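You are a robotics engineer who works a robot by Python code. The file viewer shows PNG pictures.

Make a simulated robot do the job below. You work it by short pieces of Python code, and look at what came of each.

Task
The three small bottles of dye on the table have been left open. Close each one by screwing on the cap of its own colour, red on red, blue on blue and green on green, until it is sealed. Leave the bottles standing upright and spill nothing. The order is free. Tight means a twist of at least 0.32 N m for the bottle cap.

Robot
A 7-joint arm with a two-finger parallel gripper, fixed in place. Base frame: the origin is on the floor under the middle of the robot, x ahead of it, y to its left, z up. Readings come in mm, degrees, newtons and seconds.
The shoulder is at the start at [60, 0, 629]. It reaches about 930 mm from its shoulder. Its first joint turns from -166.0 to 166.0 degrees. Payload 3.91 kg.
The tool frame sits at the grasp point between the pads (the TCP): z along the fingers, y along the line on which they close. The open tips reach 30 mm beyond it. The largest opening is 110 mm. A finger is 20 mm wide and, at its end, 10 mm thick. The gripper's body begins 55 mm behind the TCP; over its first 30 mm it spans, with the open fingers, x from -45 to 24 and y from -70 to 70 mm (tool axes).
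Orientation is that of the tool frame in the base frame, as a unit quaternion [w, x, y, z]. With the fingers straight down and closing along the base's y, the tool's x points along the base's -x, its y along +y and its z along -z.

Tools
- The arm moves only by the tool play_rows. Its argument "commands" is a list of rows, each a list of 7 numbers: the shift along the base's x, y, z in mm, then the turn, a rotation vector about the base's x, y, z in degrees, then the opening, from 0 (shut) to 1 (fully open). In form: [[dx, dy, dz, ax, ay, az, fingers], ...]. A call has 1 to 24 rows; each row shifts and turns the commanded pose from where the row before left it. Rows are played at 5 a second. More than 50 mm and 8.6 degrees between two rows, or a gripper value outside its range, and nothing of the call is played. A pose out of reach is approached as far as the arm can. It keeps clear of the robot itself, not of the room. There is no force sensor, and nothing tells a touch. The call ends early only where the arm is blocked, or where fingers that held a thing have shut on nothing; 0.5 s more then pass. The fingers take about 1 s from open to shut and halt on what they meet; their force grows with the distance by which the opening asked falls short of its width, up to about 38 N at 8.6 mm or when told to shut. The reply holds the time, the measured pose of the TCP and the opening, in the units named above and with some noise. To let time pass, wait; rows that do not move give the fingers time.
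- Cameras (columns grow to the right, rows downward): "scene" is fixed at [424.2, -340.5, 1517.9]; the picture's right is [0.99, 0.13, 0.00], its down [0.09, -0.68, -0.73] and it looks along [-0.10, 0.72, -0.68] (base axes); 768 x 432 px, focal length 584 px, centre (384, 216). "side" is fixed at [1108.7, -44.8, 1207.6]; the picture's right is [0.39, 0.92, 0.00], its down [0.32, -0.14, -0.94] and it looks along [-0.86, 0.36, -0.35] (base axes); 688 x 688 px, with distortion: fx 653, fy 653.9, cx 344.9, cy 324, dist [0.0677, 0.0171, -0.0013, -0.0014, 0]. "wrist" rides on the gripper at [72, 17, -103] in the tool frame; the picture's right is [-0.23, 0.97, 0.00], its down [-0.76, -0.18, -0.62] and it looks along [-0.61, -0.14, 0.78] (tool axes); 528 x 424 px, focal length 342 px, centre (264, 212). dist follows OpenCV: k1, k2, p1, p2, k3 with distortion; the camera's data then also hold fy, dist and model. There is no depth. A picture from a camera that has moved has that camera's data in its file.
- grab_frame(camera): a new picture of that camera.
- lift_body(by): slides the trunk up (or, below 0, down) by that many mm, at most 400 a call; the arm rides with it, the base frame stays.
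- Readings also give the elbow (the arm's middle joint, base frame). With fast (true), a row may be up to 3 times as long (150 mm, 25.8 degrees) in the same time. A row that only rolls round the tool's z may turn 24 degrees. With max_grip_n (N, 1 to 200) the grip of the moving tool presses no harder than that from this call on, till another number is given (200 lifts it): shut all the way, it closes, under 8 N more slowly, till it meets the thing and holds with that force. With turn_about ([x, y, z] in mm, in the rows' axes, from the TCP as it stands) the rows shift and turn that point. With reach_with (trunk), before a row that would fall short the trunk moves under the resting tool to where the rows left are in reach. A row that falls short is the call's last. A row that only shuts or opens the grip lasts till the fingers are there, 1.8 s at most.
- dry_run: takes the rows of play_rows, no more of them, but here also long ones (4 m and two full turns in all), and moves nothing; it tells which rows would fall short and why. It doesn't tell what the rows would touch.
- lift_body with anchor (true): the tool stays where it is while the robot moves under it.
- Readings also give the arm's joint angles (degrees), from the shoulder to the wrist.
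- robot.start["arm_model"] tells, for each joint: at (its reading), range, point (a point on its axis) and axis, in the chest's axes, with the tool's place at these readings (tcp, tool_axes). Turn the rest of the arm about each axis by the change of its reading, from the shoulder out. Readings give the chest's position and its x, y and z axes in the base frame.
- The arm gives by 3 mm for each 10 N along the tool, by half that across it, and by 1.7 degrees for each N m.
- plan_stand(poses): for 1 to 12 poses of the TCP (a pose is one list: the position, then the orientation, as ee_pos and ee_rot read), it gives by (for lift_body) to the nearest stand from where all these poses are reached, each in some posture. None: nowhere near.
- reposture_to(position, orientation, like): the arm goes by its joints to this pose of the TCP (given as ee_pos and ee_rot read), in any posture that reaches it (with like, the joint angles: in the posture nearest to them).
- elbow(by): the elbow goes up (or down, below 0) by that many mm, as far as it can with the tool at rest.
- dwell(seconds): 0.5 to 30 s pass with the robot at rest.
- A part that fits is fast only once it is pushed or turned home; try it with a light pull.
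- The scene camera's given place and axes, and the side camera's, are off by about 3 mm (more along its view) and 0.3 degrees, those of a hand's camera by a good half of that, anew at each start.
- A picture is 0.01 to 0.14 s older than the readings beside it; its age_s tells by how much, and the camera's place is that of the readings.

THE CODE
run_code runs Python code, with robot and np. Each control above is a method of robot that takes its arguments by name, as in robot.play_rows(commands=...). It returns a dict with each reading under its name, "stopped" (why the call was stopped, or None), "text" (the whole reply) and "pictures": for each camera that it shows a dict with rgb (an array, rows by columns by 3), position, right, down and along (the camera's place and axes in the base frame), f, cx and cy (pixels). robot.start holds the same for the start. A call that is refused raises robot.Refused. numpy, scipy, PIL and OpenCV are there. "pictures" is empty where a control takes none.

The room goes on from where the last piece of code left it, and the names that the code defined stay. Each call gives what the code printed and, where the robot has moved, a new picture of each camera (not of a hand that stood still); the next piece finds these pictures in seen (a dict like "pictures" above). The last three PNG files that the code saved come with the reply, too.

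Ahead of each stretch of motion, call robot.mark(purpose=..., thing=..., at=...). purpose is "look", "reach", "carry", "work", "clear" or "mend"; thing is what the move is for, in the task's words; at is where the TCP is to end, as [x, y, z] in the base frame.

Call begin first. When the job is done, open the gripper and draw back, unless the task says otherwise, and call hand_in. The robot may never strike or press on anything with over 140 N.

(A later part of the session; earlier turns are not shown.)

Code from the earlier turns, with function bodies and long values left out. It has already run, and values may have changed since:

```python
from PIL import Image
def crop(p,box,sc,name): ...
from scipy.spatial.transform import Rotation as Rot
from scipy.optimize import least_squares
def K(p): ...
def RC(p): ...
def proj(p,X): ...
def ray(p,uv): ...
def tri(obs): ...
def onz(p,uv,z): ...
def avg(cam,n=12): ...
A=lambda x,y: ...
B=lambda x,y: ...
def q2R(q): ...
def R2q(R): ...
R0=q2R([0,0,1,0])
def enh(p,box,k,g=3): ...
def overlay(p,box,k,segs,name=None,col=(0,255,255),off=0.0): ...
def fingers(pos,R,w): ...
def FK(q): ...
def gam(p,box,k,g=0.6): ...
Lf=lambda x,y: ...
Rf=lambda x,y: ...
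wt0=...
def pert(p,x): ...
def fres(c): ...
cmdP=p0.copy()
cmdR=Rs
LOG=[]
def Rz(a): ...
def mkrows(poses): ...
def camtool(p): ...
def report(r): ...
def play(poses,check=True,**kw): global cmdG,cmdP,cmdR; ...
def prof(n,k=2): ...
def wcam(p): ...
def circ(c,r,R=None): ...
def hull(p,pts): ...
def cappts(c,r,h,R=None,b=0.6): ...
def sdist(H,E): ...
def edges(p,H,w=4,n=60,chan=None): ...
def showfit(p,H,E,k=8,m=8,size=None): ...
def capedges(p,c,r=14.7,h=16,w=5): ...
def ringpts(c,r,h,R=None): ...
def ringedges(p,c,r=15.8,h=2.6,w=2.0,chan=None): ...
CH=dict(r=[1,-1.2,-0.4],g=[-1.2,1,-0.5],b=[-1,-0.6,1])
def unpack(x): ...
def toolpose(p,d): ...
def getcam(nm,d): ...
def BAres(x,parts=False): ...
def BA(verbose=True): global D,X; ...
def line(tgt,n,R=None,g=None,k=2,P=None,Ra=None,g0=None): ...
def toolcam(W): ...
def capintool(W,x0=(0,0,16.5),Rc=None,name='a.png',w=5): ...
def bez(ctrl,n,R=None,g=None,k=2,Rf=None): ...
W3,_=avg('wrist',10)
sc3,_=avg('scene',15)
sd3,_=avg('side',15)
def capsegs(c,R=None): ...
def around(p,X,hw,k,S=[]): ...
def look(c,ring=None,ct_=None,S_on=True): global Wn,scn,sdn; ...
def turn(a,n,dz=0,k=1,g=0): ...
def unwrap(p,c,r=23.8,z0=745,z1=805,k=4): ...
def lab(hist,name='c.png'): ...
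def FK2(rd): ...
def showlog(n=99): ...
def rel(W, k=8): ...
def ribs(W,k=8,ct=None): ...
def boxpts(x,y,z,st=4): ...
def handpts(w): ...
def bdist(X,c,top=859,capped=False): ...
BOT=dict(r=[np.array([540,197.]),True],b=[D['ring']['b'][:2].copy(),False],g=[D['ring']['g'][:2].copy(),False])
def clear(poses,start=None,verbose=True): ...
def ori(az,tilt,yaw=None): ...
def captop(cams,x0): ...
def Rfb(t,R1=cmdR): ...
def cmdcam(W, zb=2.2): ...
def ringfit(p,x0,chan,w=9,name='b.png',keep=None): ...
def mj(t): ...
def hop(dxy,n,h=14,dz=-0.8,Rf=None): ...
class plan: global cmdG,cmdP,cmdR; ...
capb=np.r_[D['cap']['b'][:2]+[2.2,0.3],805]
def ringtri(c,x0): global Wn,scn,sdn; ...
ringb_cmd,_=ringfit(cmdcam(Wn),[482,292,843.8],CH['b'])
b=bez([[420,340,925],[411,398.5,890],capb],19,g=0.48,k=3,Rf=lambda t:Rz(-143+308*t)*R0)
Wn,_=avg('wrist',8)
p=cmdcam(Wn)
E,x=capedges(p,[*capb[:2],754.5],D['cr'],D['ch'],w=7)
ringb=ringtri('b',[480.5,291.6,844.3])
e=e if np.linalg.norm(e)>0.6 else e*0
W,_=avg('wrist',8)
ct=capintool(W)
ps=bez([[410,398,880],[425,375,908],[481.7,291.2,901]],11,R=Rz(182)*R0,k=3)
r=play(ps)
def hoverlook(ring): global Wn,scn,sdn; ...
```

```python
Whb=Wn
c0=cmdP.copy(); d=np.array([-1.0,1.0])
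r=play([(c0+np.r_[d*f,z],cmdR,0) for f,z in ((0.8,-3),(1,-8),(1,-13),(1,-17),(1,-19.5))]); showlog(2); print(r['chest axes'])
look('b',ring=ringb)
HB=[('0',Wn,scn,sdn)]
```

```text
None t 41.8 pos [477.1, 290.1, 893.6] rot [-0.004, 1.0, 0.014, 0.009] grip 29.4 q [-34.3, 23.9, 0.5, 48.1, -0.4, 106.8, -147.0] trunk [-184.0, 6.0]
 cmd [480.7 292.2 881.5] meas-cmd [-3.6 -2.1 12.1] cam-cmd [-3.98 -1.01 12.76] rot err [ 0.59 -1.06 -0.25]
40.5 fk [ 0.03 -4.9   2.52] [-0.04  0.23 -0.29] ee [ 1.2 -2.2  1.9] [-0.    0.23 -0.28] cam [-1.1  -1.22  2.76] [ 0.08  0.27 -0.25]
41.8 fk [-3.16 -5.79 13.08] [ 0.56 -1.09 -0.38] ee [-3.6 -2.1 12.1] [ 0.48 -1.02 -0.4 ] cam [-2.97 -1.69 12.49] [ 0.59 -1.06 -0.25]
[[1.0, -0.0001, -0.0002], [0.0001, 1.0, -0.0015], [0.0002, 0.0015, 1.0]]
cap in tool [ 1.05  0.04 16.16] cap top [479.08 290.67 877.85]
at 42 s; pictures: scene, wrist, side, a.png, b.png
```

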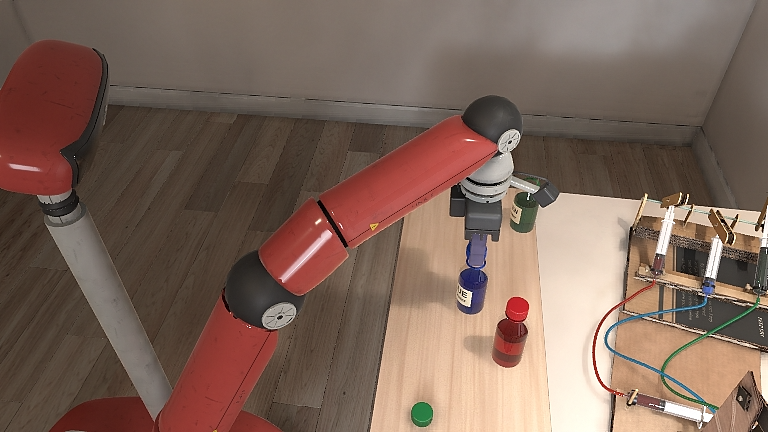

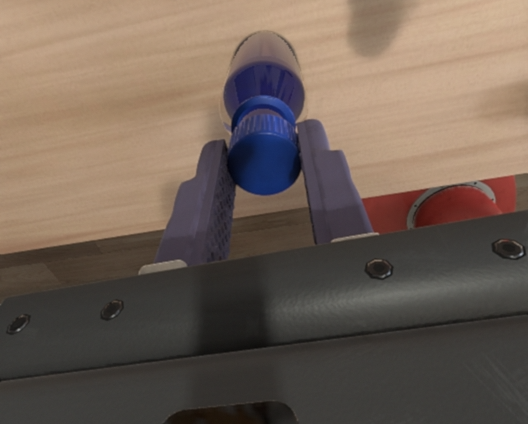

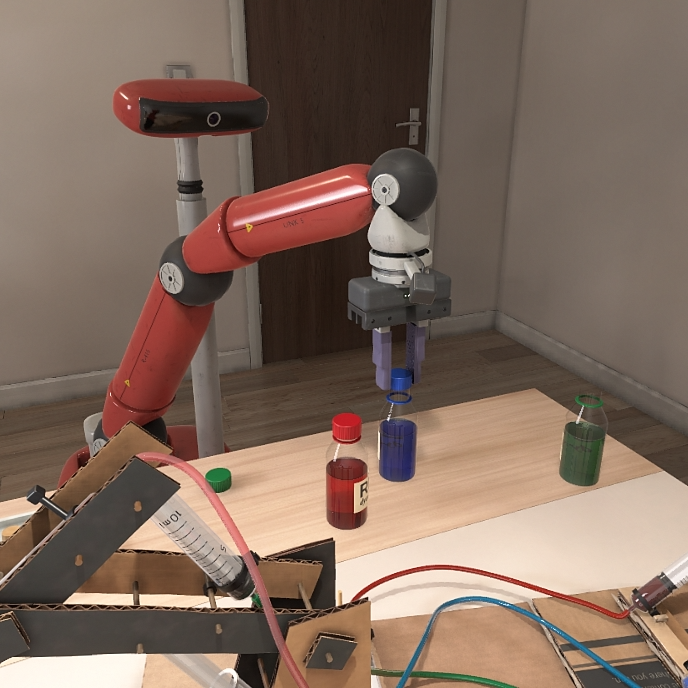

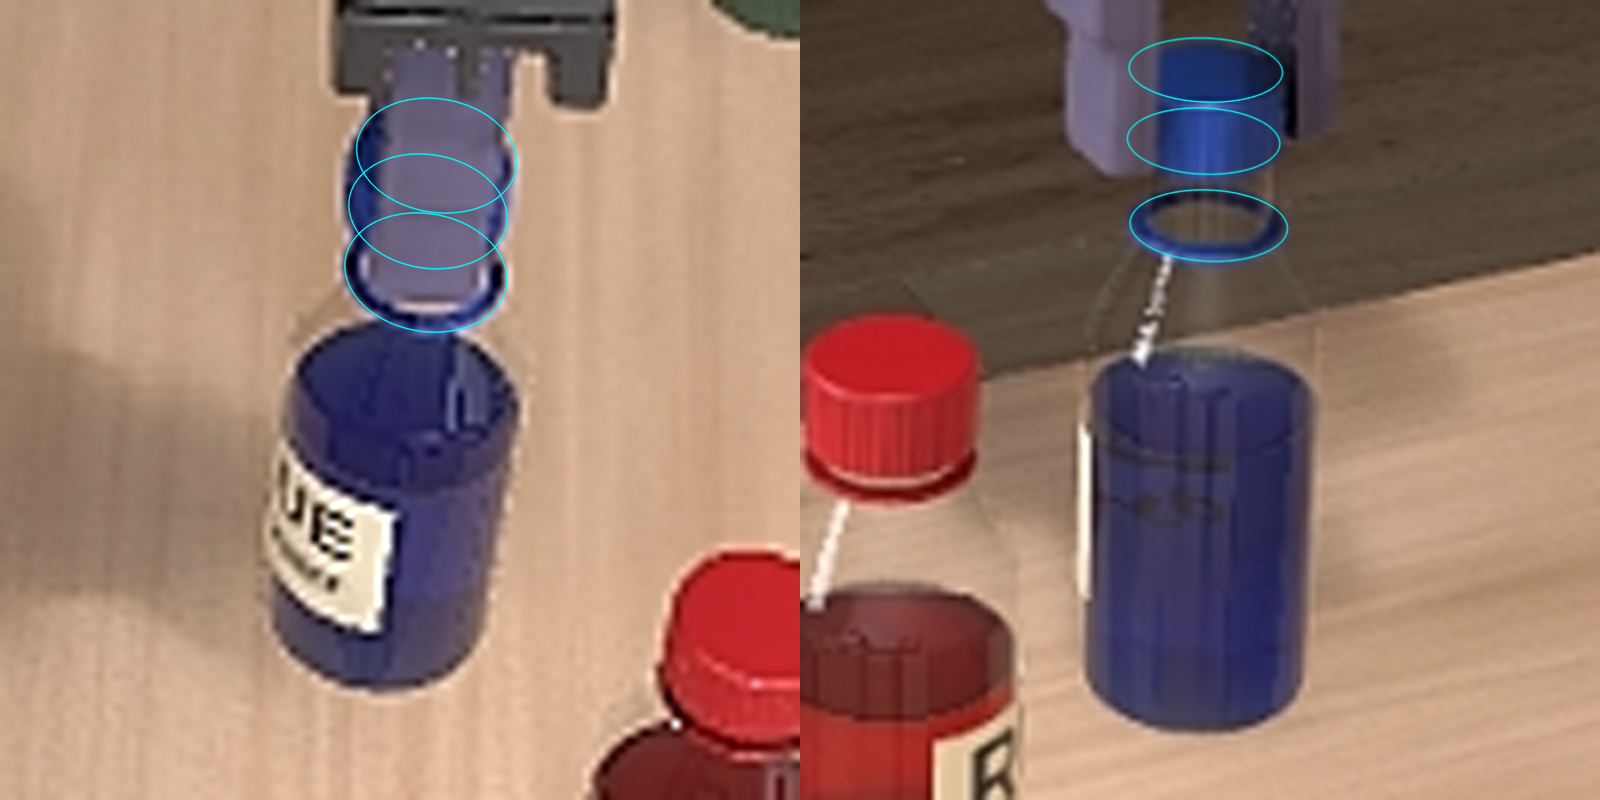

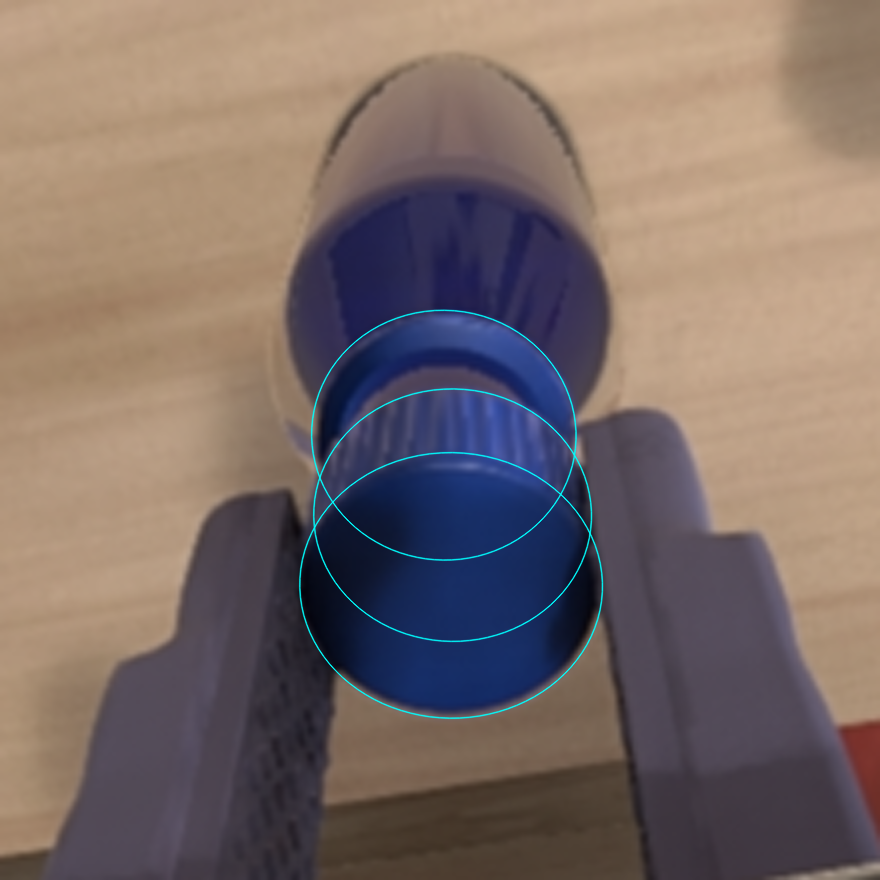

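```python
RC0=Rot.from_rotvec([np.pi,0,0])
def fingerhulls(p,P,R,w):
    out=[]
    for sg in (1,-1):
        for yy,zz in (((w/2,w/2+10),(0,30)),((w/2,w/2+15),(-45,0))):
            X=np.array([[x,sg*y,z] for x in (-10,10) for y in yy for z in zz]); out.append(hull(p,P+R.apply(X)))
    return out
def jointfit(W,s1,s2,rd,ring0,col,w=29.3,name='a.png',fixring=None):
    R=Rot.concatenate([camtool(W)[1],q2R(rd['ee_rot']),FK2(rd)[1]]).mean()
    P=(toolpose(W,D)[0]+np.array(rd['ee_pos']))/2; ct=np.array([0.3,-0.1,17.0]); ring=np.array(ring0,float)
    def cams(P):
        w_=pert(wt0,D['w']); q=dict(W); q['position']=P+R.apply(w_['position'])
        for k in ('right','down','along'): q[k]=R.apply(w_[k])
        return [pert(s1,D['sc']),pert(s2,D['sd']),q]
    def shapes(P,ct,ring,i):
        return cappts(P+R.apply(ct),D['cr'],D['ch'],R*RC0),(ringpts(ring,D['rr'],D['rh']) if i<2 else circ(ring-[0,0,0.5],15.45))
    x=np.r_[P,ct,ring]; x0=x.copy()
    for it,(wf,ww) in enumerate(((2,5),(1.3,3),(1.0,2))):
        Es=[]
        for i,p in enumerate(cams(x[:3])):
            Hc,Hr=[hull(p,S) for S in shapes(x[:3],x[3:6],x[6:],i)]; FH=fingerhulls(p,x[:3],R,w); mg=1.5 if i<2 else 4
            Ec=edges(p,Hc,wf if i<2 else ww,n=70); Er=edges(p,Hr,wf if i<2 else ww,n=70)
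            kc=np.min([sdist(H,Ec) for H in FH],0)>mg
            if i<2: kc&=sdist(Hr,Ec)>1
            kr=np.min([sdist(H,Er) for H in FH+[Hc]],0)>mg
            Es.append((Ec[kc],Er[kr]))
        def res(x):
            o=[]
            for i,p in enumerate(cams(x[:3])):
                for S,E in zip(shapes(x[:3],x[3:6],x[6:],i),Es[i]):
                    if len(E): o.append(sdist(hull(p,S),E)/(1 if i<2 else 1.5))
            return np.r_[np.concatenate(o),(x[:3]-x0[:3])/5,(x[3:6]-x0[3:6])/1,(x[6:8]-x0[6:8])/(fixring or 5),(x[8]-x0[8])/0.3]
        x=least_squares(res,x,loss='cauchy',f_scale=0.4).x
    ims=[]
    for i,p in enumerate(cams(x[:3])):
        Hc,Hr=[hull(p,S) for S in shapes(x[:3],x[3:6],x[6:],i)]
        ims.append(np.vstack([showfit(p,Hc,Es[i][0],size=450),showfit(p,Hr,Es[i][1],size=450)]))
    if name: Image.fromarray(np.hstack(ims)).save(name)
    cb=x[:3]+R.apply(x[3:6]+[0,0,D['ch']])
    print('tool',x[:3],'ct',x[3:6],'ring',x[6:],'cap bottom - ring',cb-x[6:])
    return x,cb-x[6:]
jointfit(Wn,scn,sdn,r,ringb,'b')
jointfit(W3,sc3,sd3,LOG[3][4],D['ring']['r'],'r',name='b.png');
```

```text
tool [477.69 290.82 893.4 ] ct [ 0.57 -0.06 16.87] ring [480.21 291.45 844.29] cap bottom - ring [-1.36 -0.24 16.86]
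tool [542.02 198.06 902.02] ct [ 0.03 -0.03 17.35] ring [541.61 196.74 844.2 ] cap bottom - ring [ 0.41  1.19 25.08]
at 42 s; pictures: a.png, b.png
```

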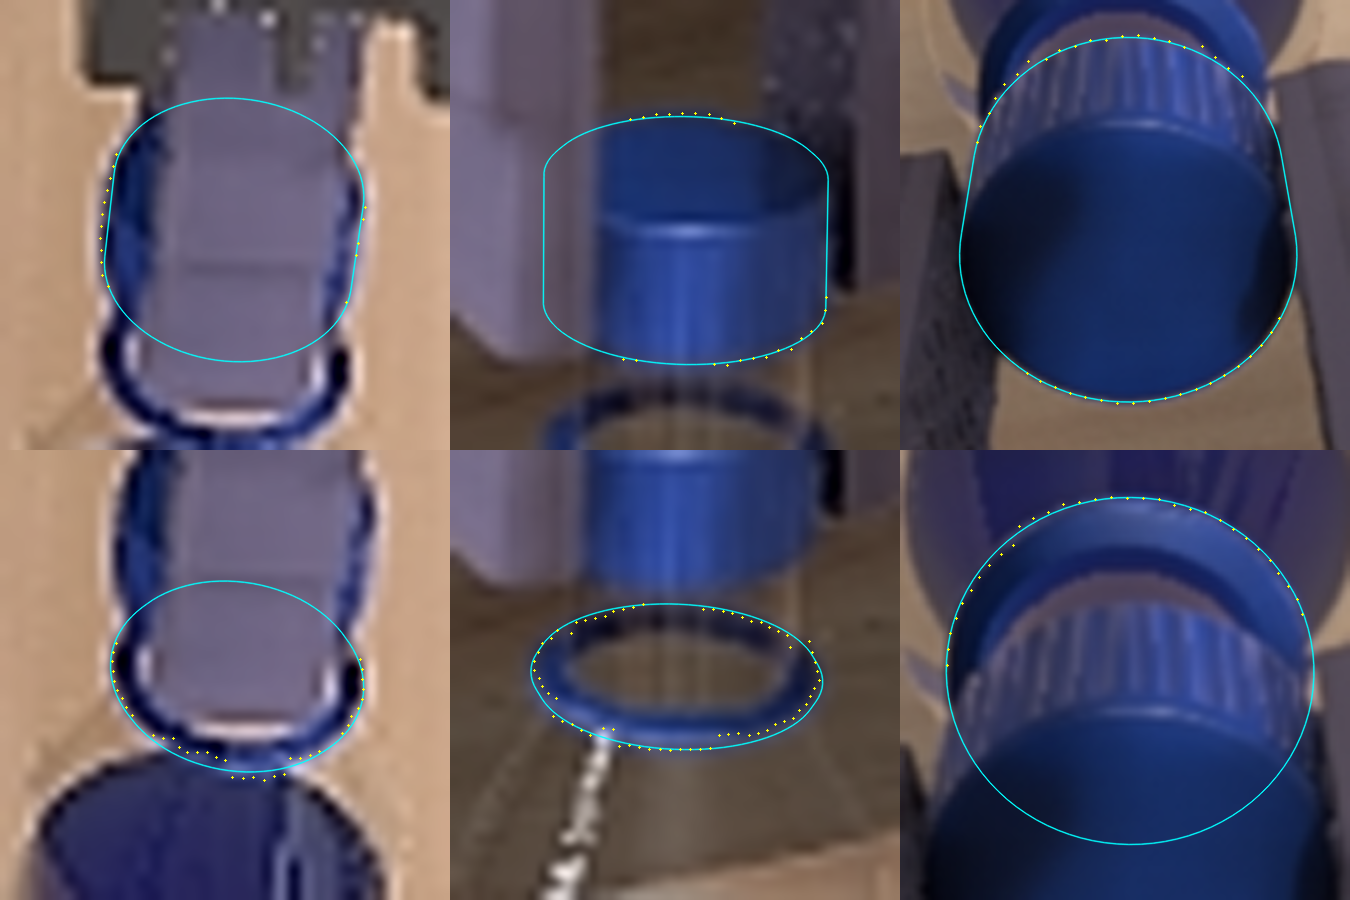

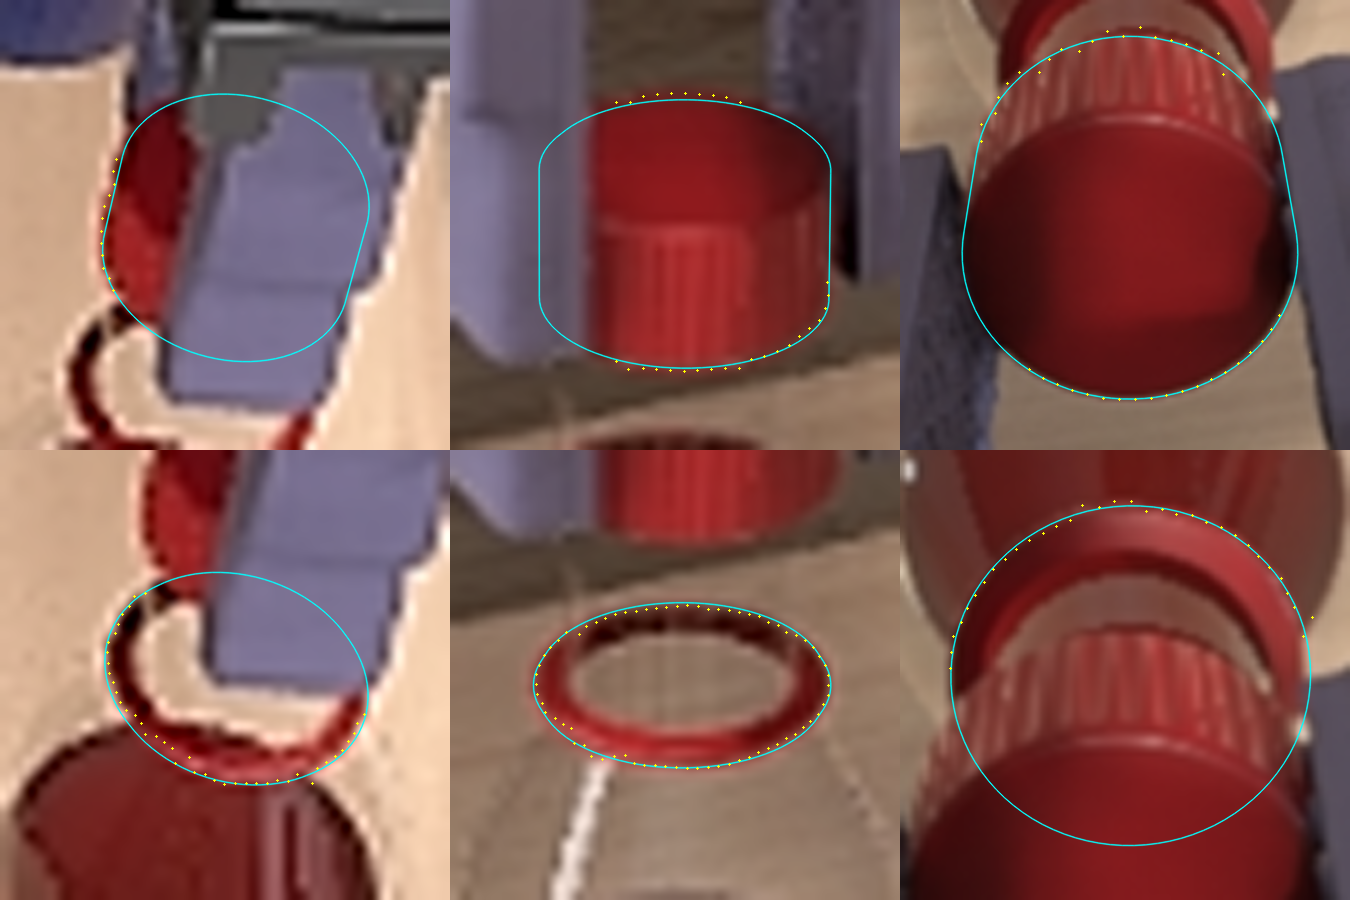

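```python
robot.mark(purpose='mend',thing='blue cap',at=[482,292,883])
r=play(line([482.0,292.4,894],3,k=1)); showlog(2); print(r['chest axes'])
Wn,_=avg('wrist',10); scn,_=avg('scene',15); sdn,_=avg('side',15)
x,off=jointfit(Wn,scn,sdn,r,ringb,'b')
```

```text
None t 42.7 pos [481.1, 291.0, 895.8] rot [0.001, 1.0, 0.015, -0.001] grip 29.3 q [-34.2, 25.8, 0.7, 44.5, -0.2, 109.8, -147.0] trunk [-184.0, 6.0]
 cmd [482.  292.4 894. ] meas-cmd [-0.9 -1.4  1.8] cam-cmd [-2.55  1.21  2.57] rot err [ 0.08  0.29 -0.22]
41.8 fk [-3.16 -5.79 13.08] [ 0.56 -1.09 -0.38] ee [-3.6 -2.1 12.1] [ 0.48 -1.02 -0.4 ] cam [-2.97 -1.69 12.49] [ 0.59 -1.06 -0.25]
42.7 fk [-1.12 -3.3   0.41] [-0.01  0.25 -0.24] ee [-0.9 -1.4  1.8] [-0.12  0.11 -0.28] cam [-1.55  0.53  2.28] [ 0.08  0.29 -0.22]
[[1.0, 0.0001, -0.002], [-0.0001, 1.0, -0.0027], [0.002, 0.0027, 1.0]]
tool [480.38 292.74 894.66] ct [ 0.67 -0.05 16.88] ring [480.44 291.42 844.33] cap bottom - ring [ 0.48  1.38 18.05]
at 43 s; pictures: scene, wrist, side, a.png
```

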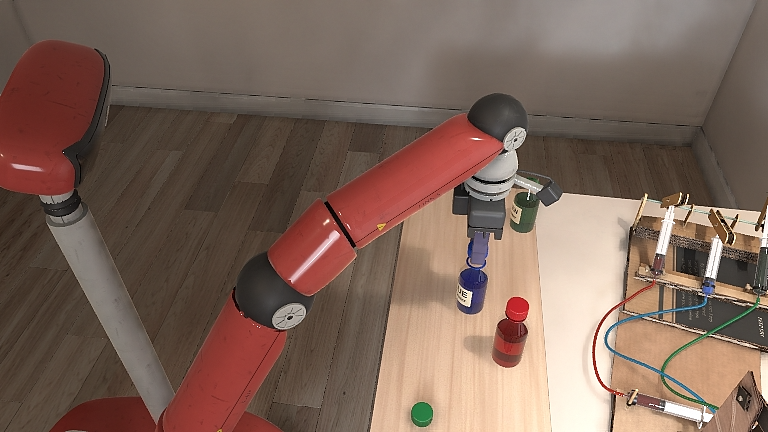

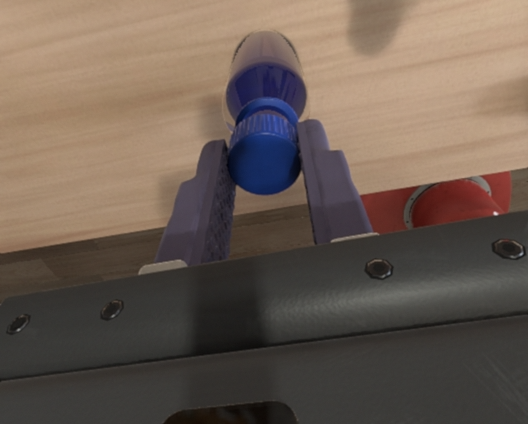

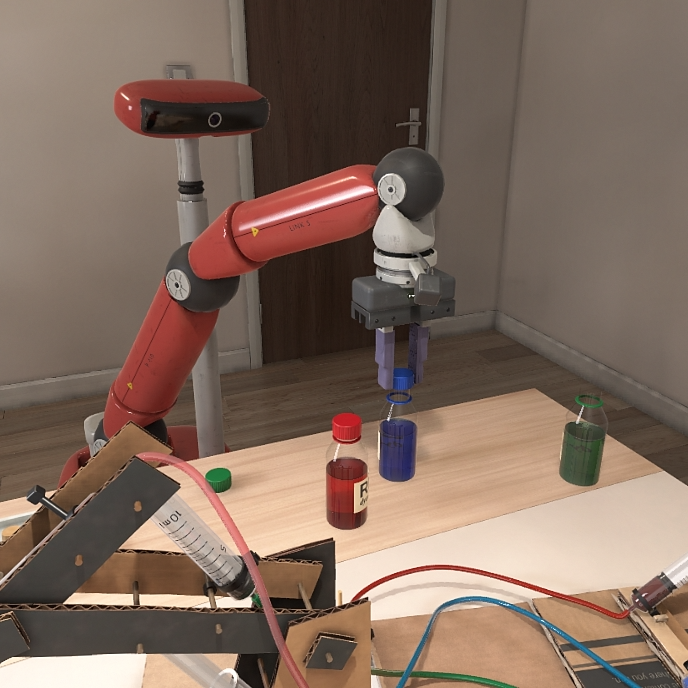

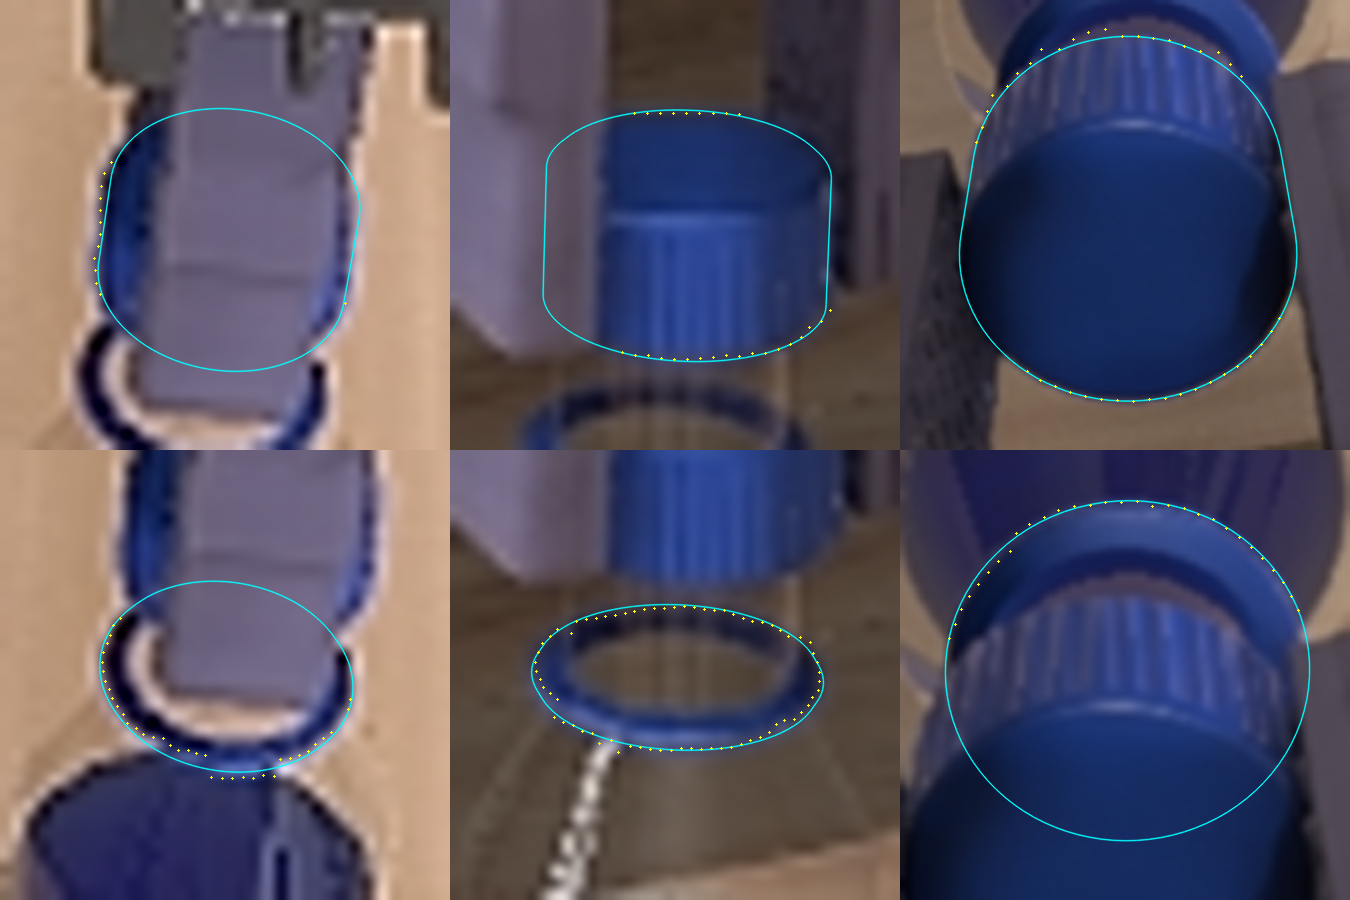

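```python
c0=cmdP.copy(); d=-off[:2]
r=play([(c0+np.r_[d*f,z],cmdR,0) for f,z in ((1,0),(1,-0.7),(1,-2.2),(1,-4.2))]); showlog(1); print(r['chest axes'])
Wn,_=avg('wrist',10); scn,_=avg('scene',15); sdn,_=avg('side',15)
x,off=jointfit(Wn,scn,sdn,r,ringb,'b')
```

```text
None t 43.7 pos [481.2, 289.0, 891.3] rot [0.001, 1.0, 0.015, -0.001] grip 29.3 q [-34.0, 25.0, 0.7, 46.5, -0.2, 108.6, -147.1] trunk [-184.0, 6.0]
 cmd [481.52 291.02 889.8 ] meas-cmd [-0.32 -2.02  1.5 ] cam-cmd [-4.02  0.01  3.38] rot err [-0.03  0.32 -0.23]
43.7 fk [-0.79 -4.14  0.96] [-0.02  0.24 -0.34] ee [-0.32 -2.02  1.5 ] [-0.12  0.11 -0.28] cam [-3.02 -0.67  3.1 ] [-0.03  0.32 -0.23]
[[1.0, 0.0, -0.002], [0.0, 1.0, -0.0027], [0.002, 0.0027, 1.0]]
tool [479.18 291.37 890.34] ct [ 1.04  0.02 16.39] ring [480.25 291.67 845.57] cap bottom - ring [-0.15 -0.31 12.98]
at 44 s; pictures: scene, wrist, side, a.png
```

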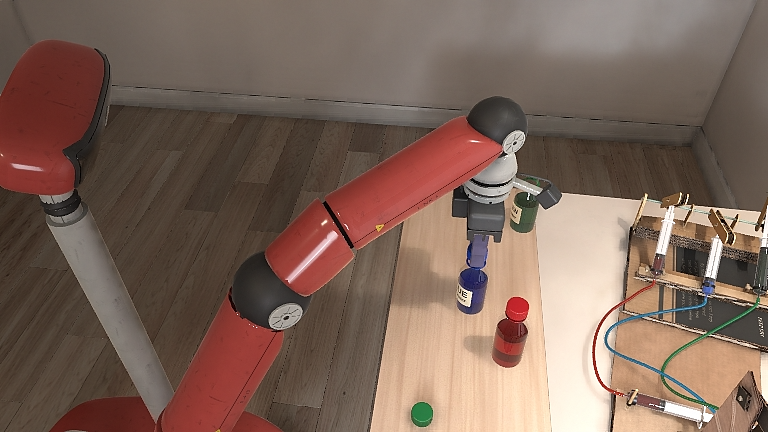

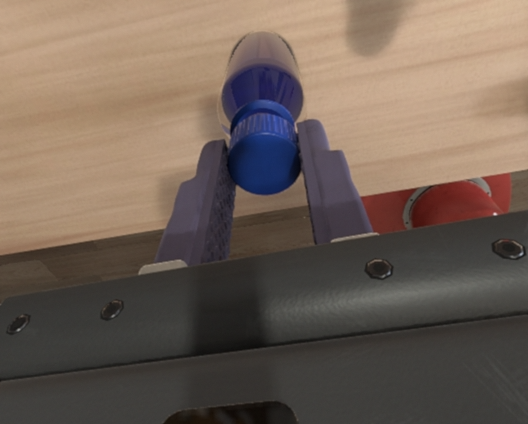

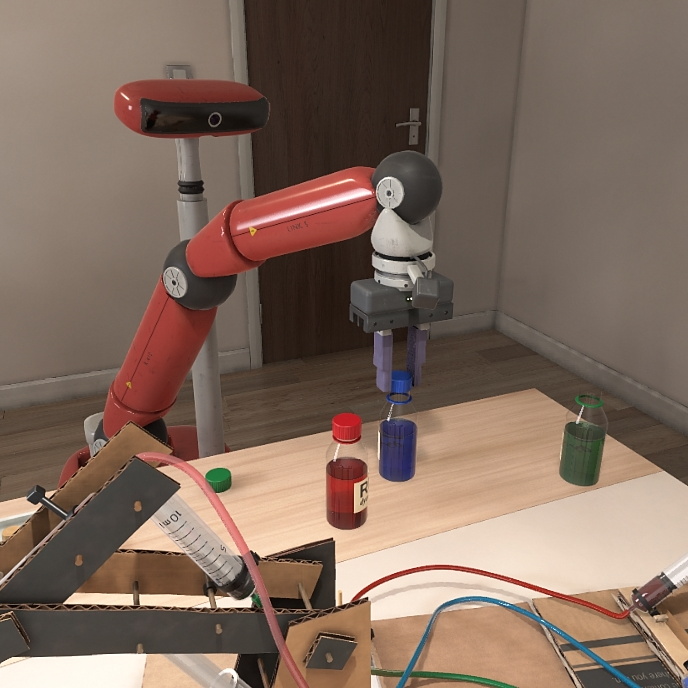

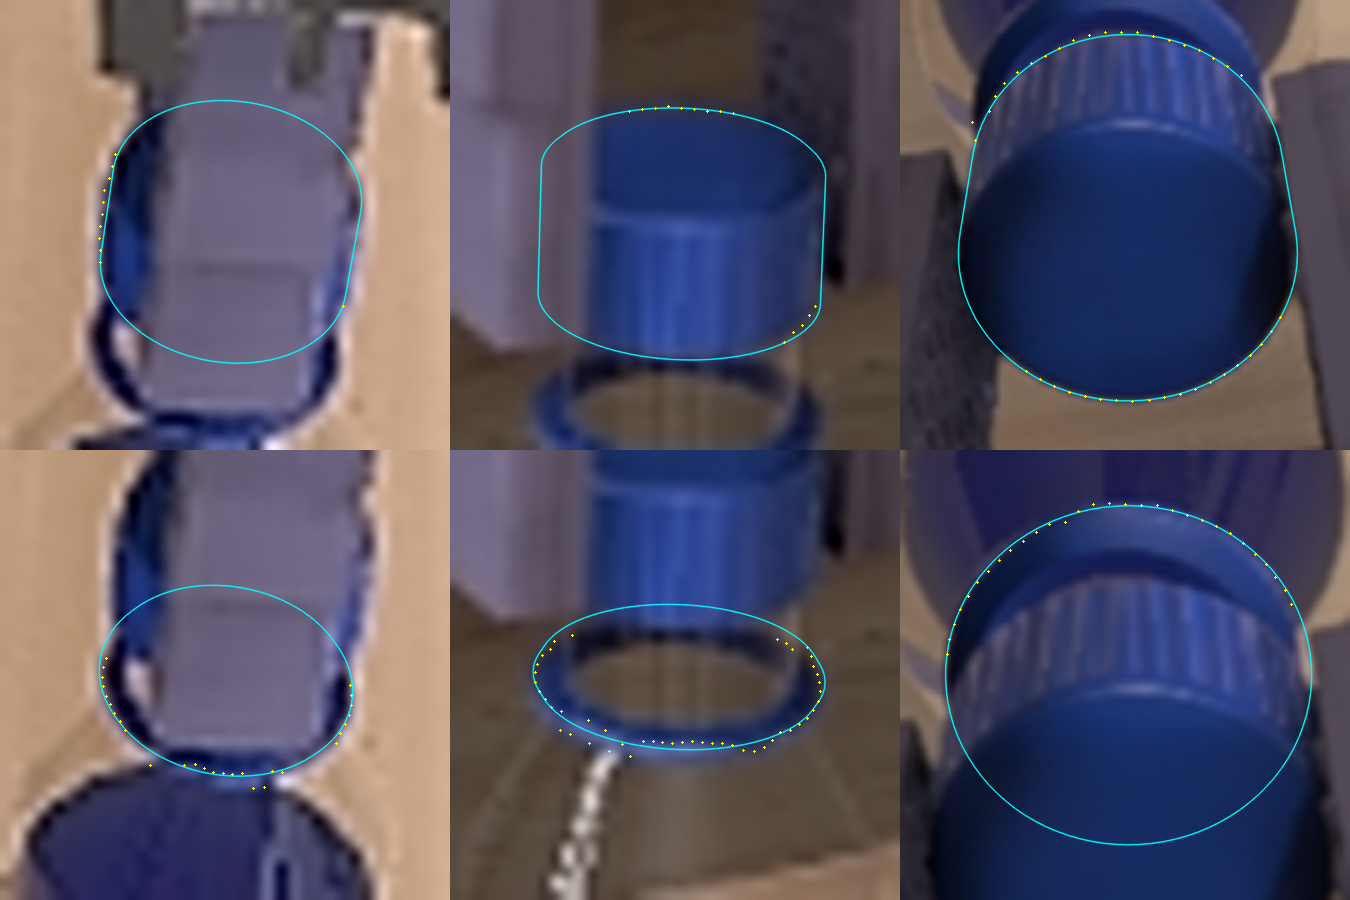

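```python
ubb=np.array([0.82,0.57,0]); base=cmdP.copy()
robot.mark(purpose='carry',thing='blue cap',at=[482,291,882])
r=play(line(np.r_[base[:2],881.5]+ubb*0.5,3,k=1)); showlog(1); print(r['chest axes'])
Wn,_=avg('wrist',8); scn,_=avg('scene',12); sdn,_=avg('side',12); HB=[('0',Wn,scn,sdn)]
assert r['ee_pos'][2]<887.3 and r['chest axes'][2][0]>0.0009
robot.mark(purpose='work',thing='blue cap',at=[482,291,879])
def screw(a,n,dP,k=1):
    return [(cmdP+np.array(dP)*t,Rz(-a*t)*cmdR,0) for t in prof(n,k)]
r=play(screw(240,13,np.array([0,0,-5.0])+ubb*0.8,k=2)); showlog(1); print(r['chest axes'])
look('b',ring=ringb); HB.append(('240',Wn,scn,sdn))
Image.fromarray(np.vstack([unwrap(pert(h[2],D['sc']),ringb) for h in HB]+[rel(Wn),ribs(HB[0][1]),ribs(Wn)]and[unwrap(pert(h[2],D['sc']),ringb) for h in HB])).save('c.png')
```

```text
None t 44.6 pos [479.7, 291.0, 884.1] rot [0.002, 1.0, 0.015, 0.0] grip 29.3 q [-36.5, 24.3, -3.5, 48.8, 1.4, 106.9, -148.0] trunk [-184.0, 6.0]
 cmd [481.93 291.31 881.5 ] meas-cmd [-2.23 -0.31  2.6 ] cam-cmd [-5.16  1.3   3.84] rot err [-0.06  0.22 -0.18]
44.6 fk [-2.28 -3.32  3.25] [-0.1  -0.01 -0.3 ] ee [-2.23 -0.31  2.6 ] [-0.23 -0.   -0.28] cam [-4.16  0.62  3.56] [-0.06  0.22 -0.18]
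[[1.0, -0.0001, -0.0015], [0.0001, 1.0, -0.0024], [0.0015, 0.0024, 1.0]]
None t 47.6 pos [480.5, 289.1, 883.5] rot [0.002, 0.484, 0.875, -0.002] grip 29.3 q [-56.5, 28.1, -43.9, 49.4, 19.9, 108.3, 80.6] trunk [-184.0, 6.0]
 cmd [482.58 291.76 876.5 ] meas-cmd [-2.08 -2.66  7.  ] cam-cmd [-2.31 -5.64  7.79] rot err [-0.43 -0.17  0.31]
47.6 fk [-2.98 -3.95  7.63] [-0.18 -0.2   0.11] ee [-2.08 -2.66  7.  ] [-0.31 -0.09  0.1 ] cam [-2.23 -4.43  7.5 ] [-0.43 -0.17  0.31]
[[1.0, 0.0, -0.0006], [0.0, 1.0, -0.0023], [0.0006, 0.0023, 1.0]]
cap in tool [ 1.2   0.13 15.97] cap top [479.87 288.29 868.03]
at 48 s; pictures: scene, wrist, side, a.png, b.png, c.png
```

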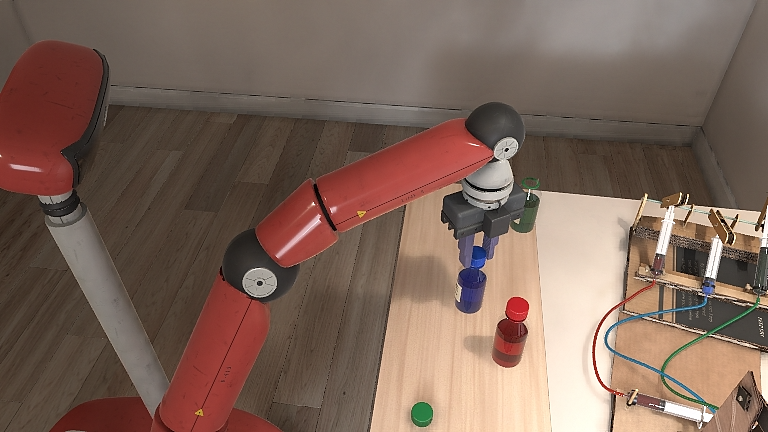

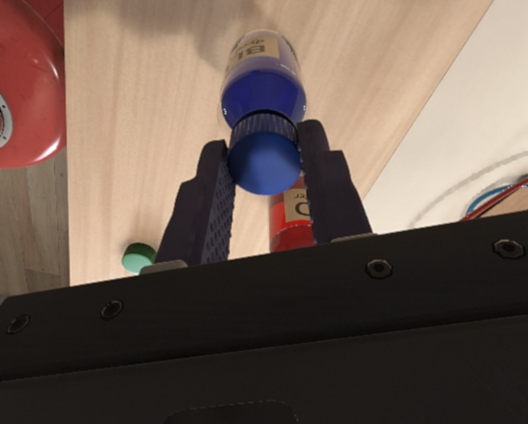

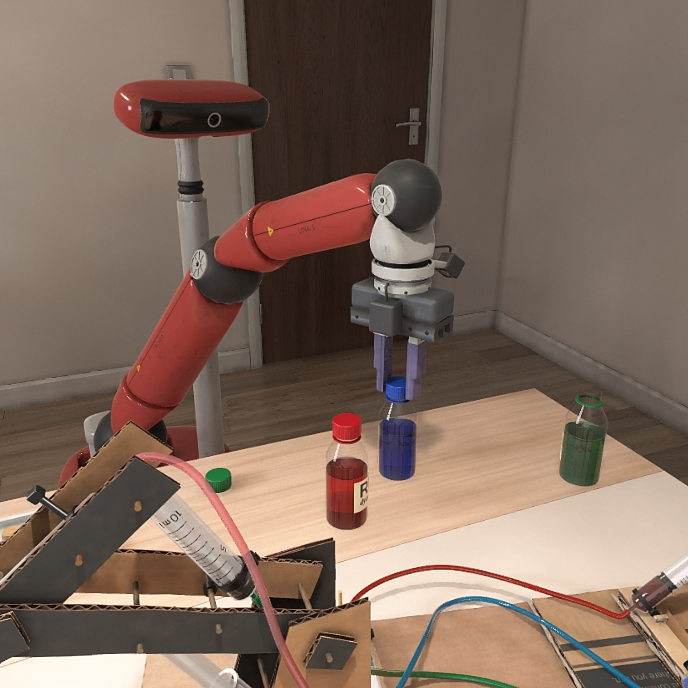

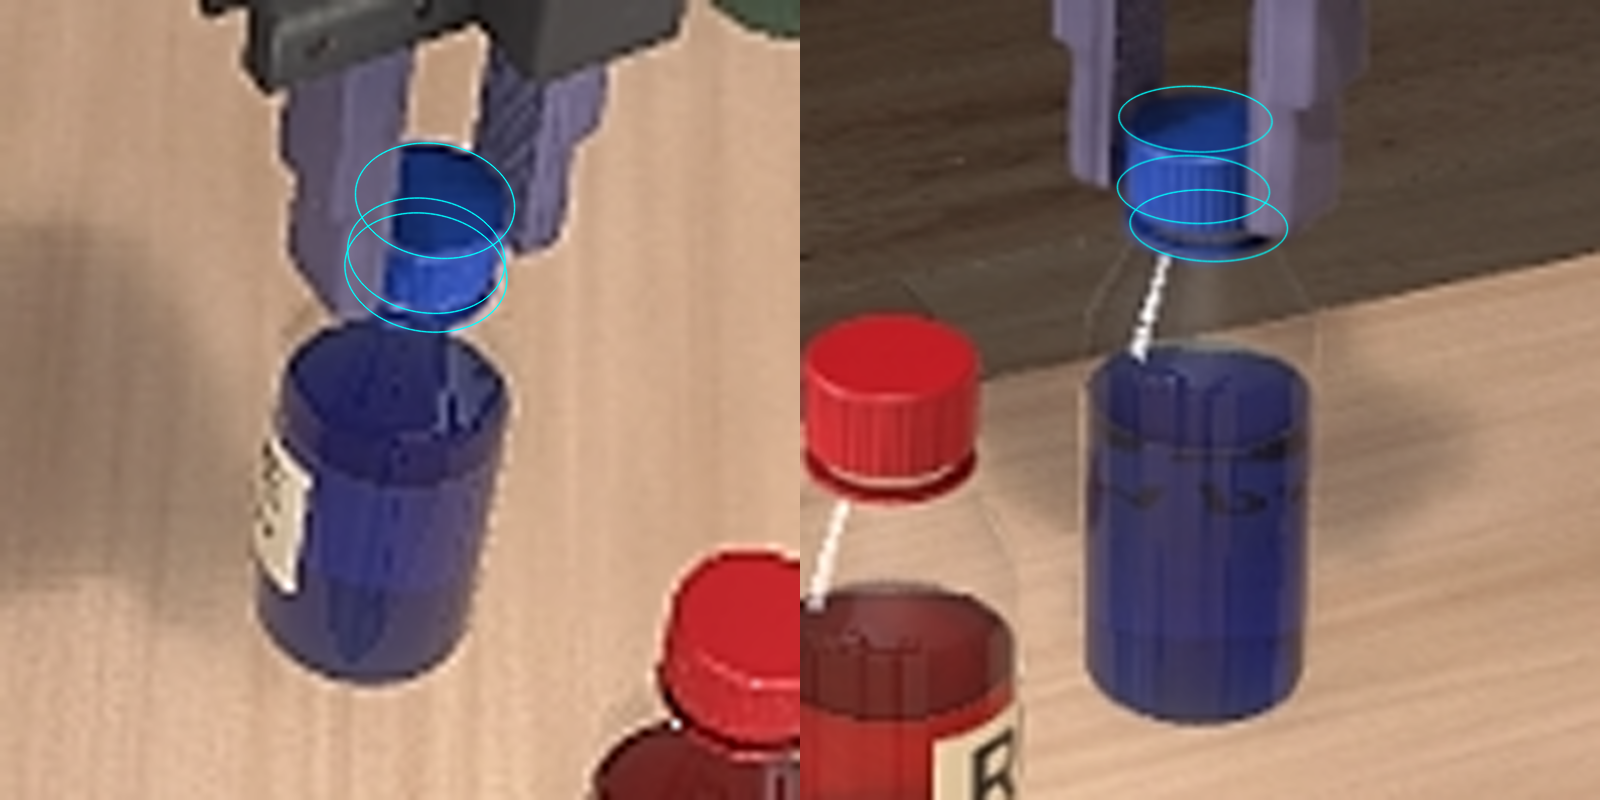

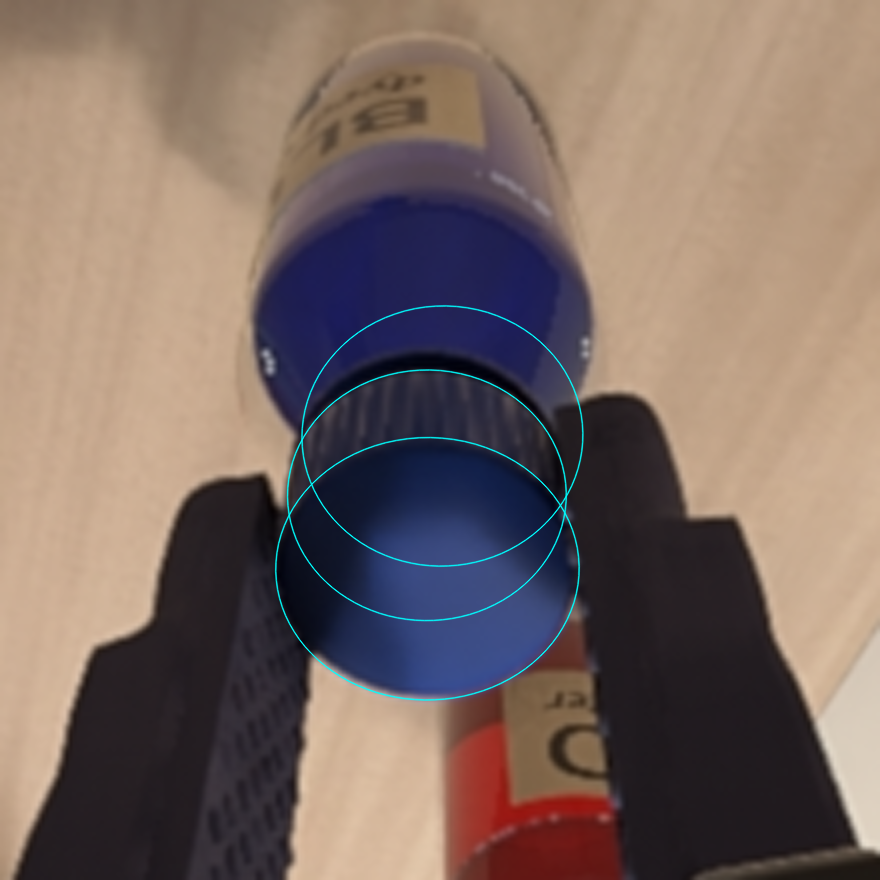

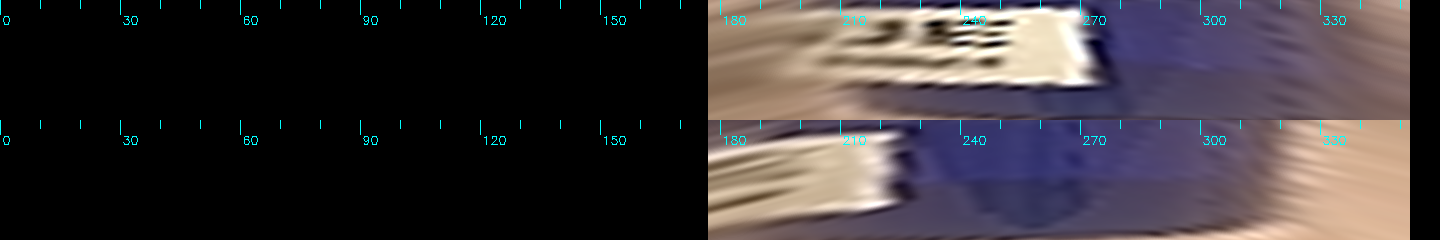

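```python
with plan() as pl:
    ps=pl.add(line(cmdP+[0,0,-9]+ubb*3.2,3,k=1))
    ps+=pl.add(screw(45,4,np.array([0,0,-1.0])+ubb*0.2))
r=play(ps); showlog(2); print(r['chest axes'])
look('b',ring=ringb); HB.append(('285',Wn,scn,sdn))
Image.fromarray(np.vstack([rel(h[1]) for h in HB[1:]]+[ribs(h[1]) for h in HB])).save('c.png')
```

```text
None t 49.4 pos [479.6, 292.4, 882.9] rot [0.001, 0.78, 0.626, 0.001] grip 29.3 q [-59.2, 29.9, -50.8, 49.4, 24.1, 108.9, 123.3] trunk [-184.0, 6.0]
 cmd [485.37 293.7  866.5 ] meas-cmd [-5.77 -1.3  16.4 ] cam-cmd [-6.89 -4.32 16.66] rot err [-0.12  0.09  0.59]
47.6 fk [-2.98 -3.95  7.63] [-0.18 -0.2   0.11] ee [-2.08 -2.66  7.  ] [-0.31 -0.09  0.1 ] cam [-2.23 -4.43  7.5 ] [-0.43 -0.17  0.31]
49.4 fk [-5.52 -5.34 16.04] [ 0.05 -0.18  0.42] ee [-5.77 -1.3  16.4 ] [-0.02 -0.16  0.5 ] cam [-5.99 -3.51 16.38] [-0.12  0.09  0.59]
[[1.0, 0.0, 0.0018], [0.0, 1.0, -0.0012], [-0.0018, 0.0012, 1.0]]
cap in tool [ 1.01 -0.02 16.07] cap top [479.56 291.15 866.81]
at 49 s; pictures: scene, wrist, side, a.png, b.png, c.png
```

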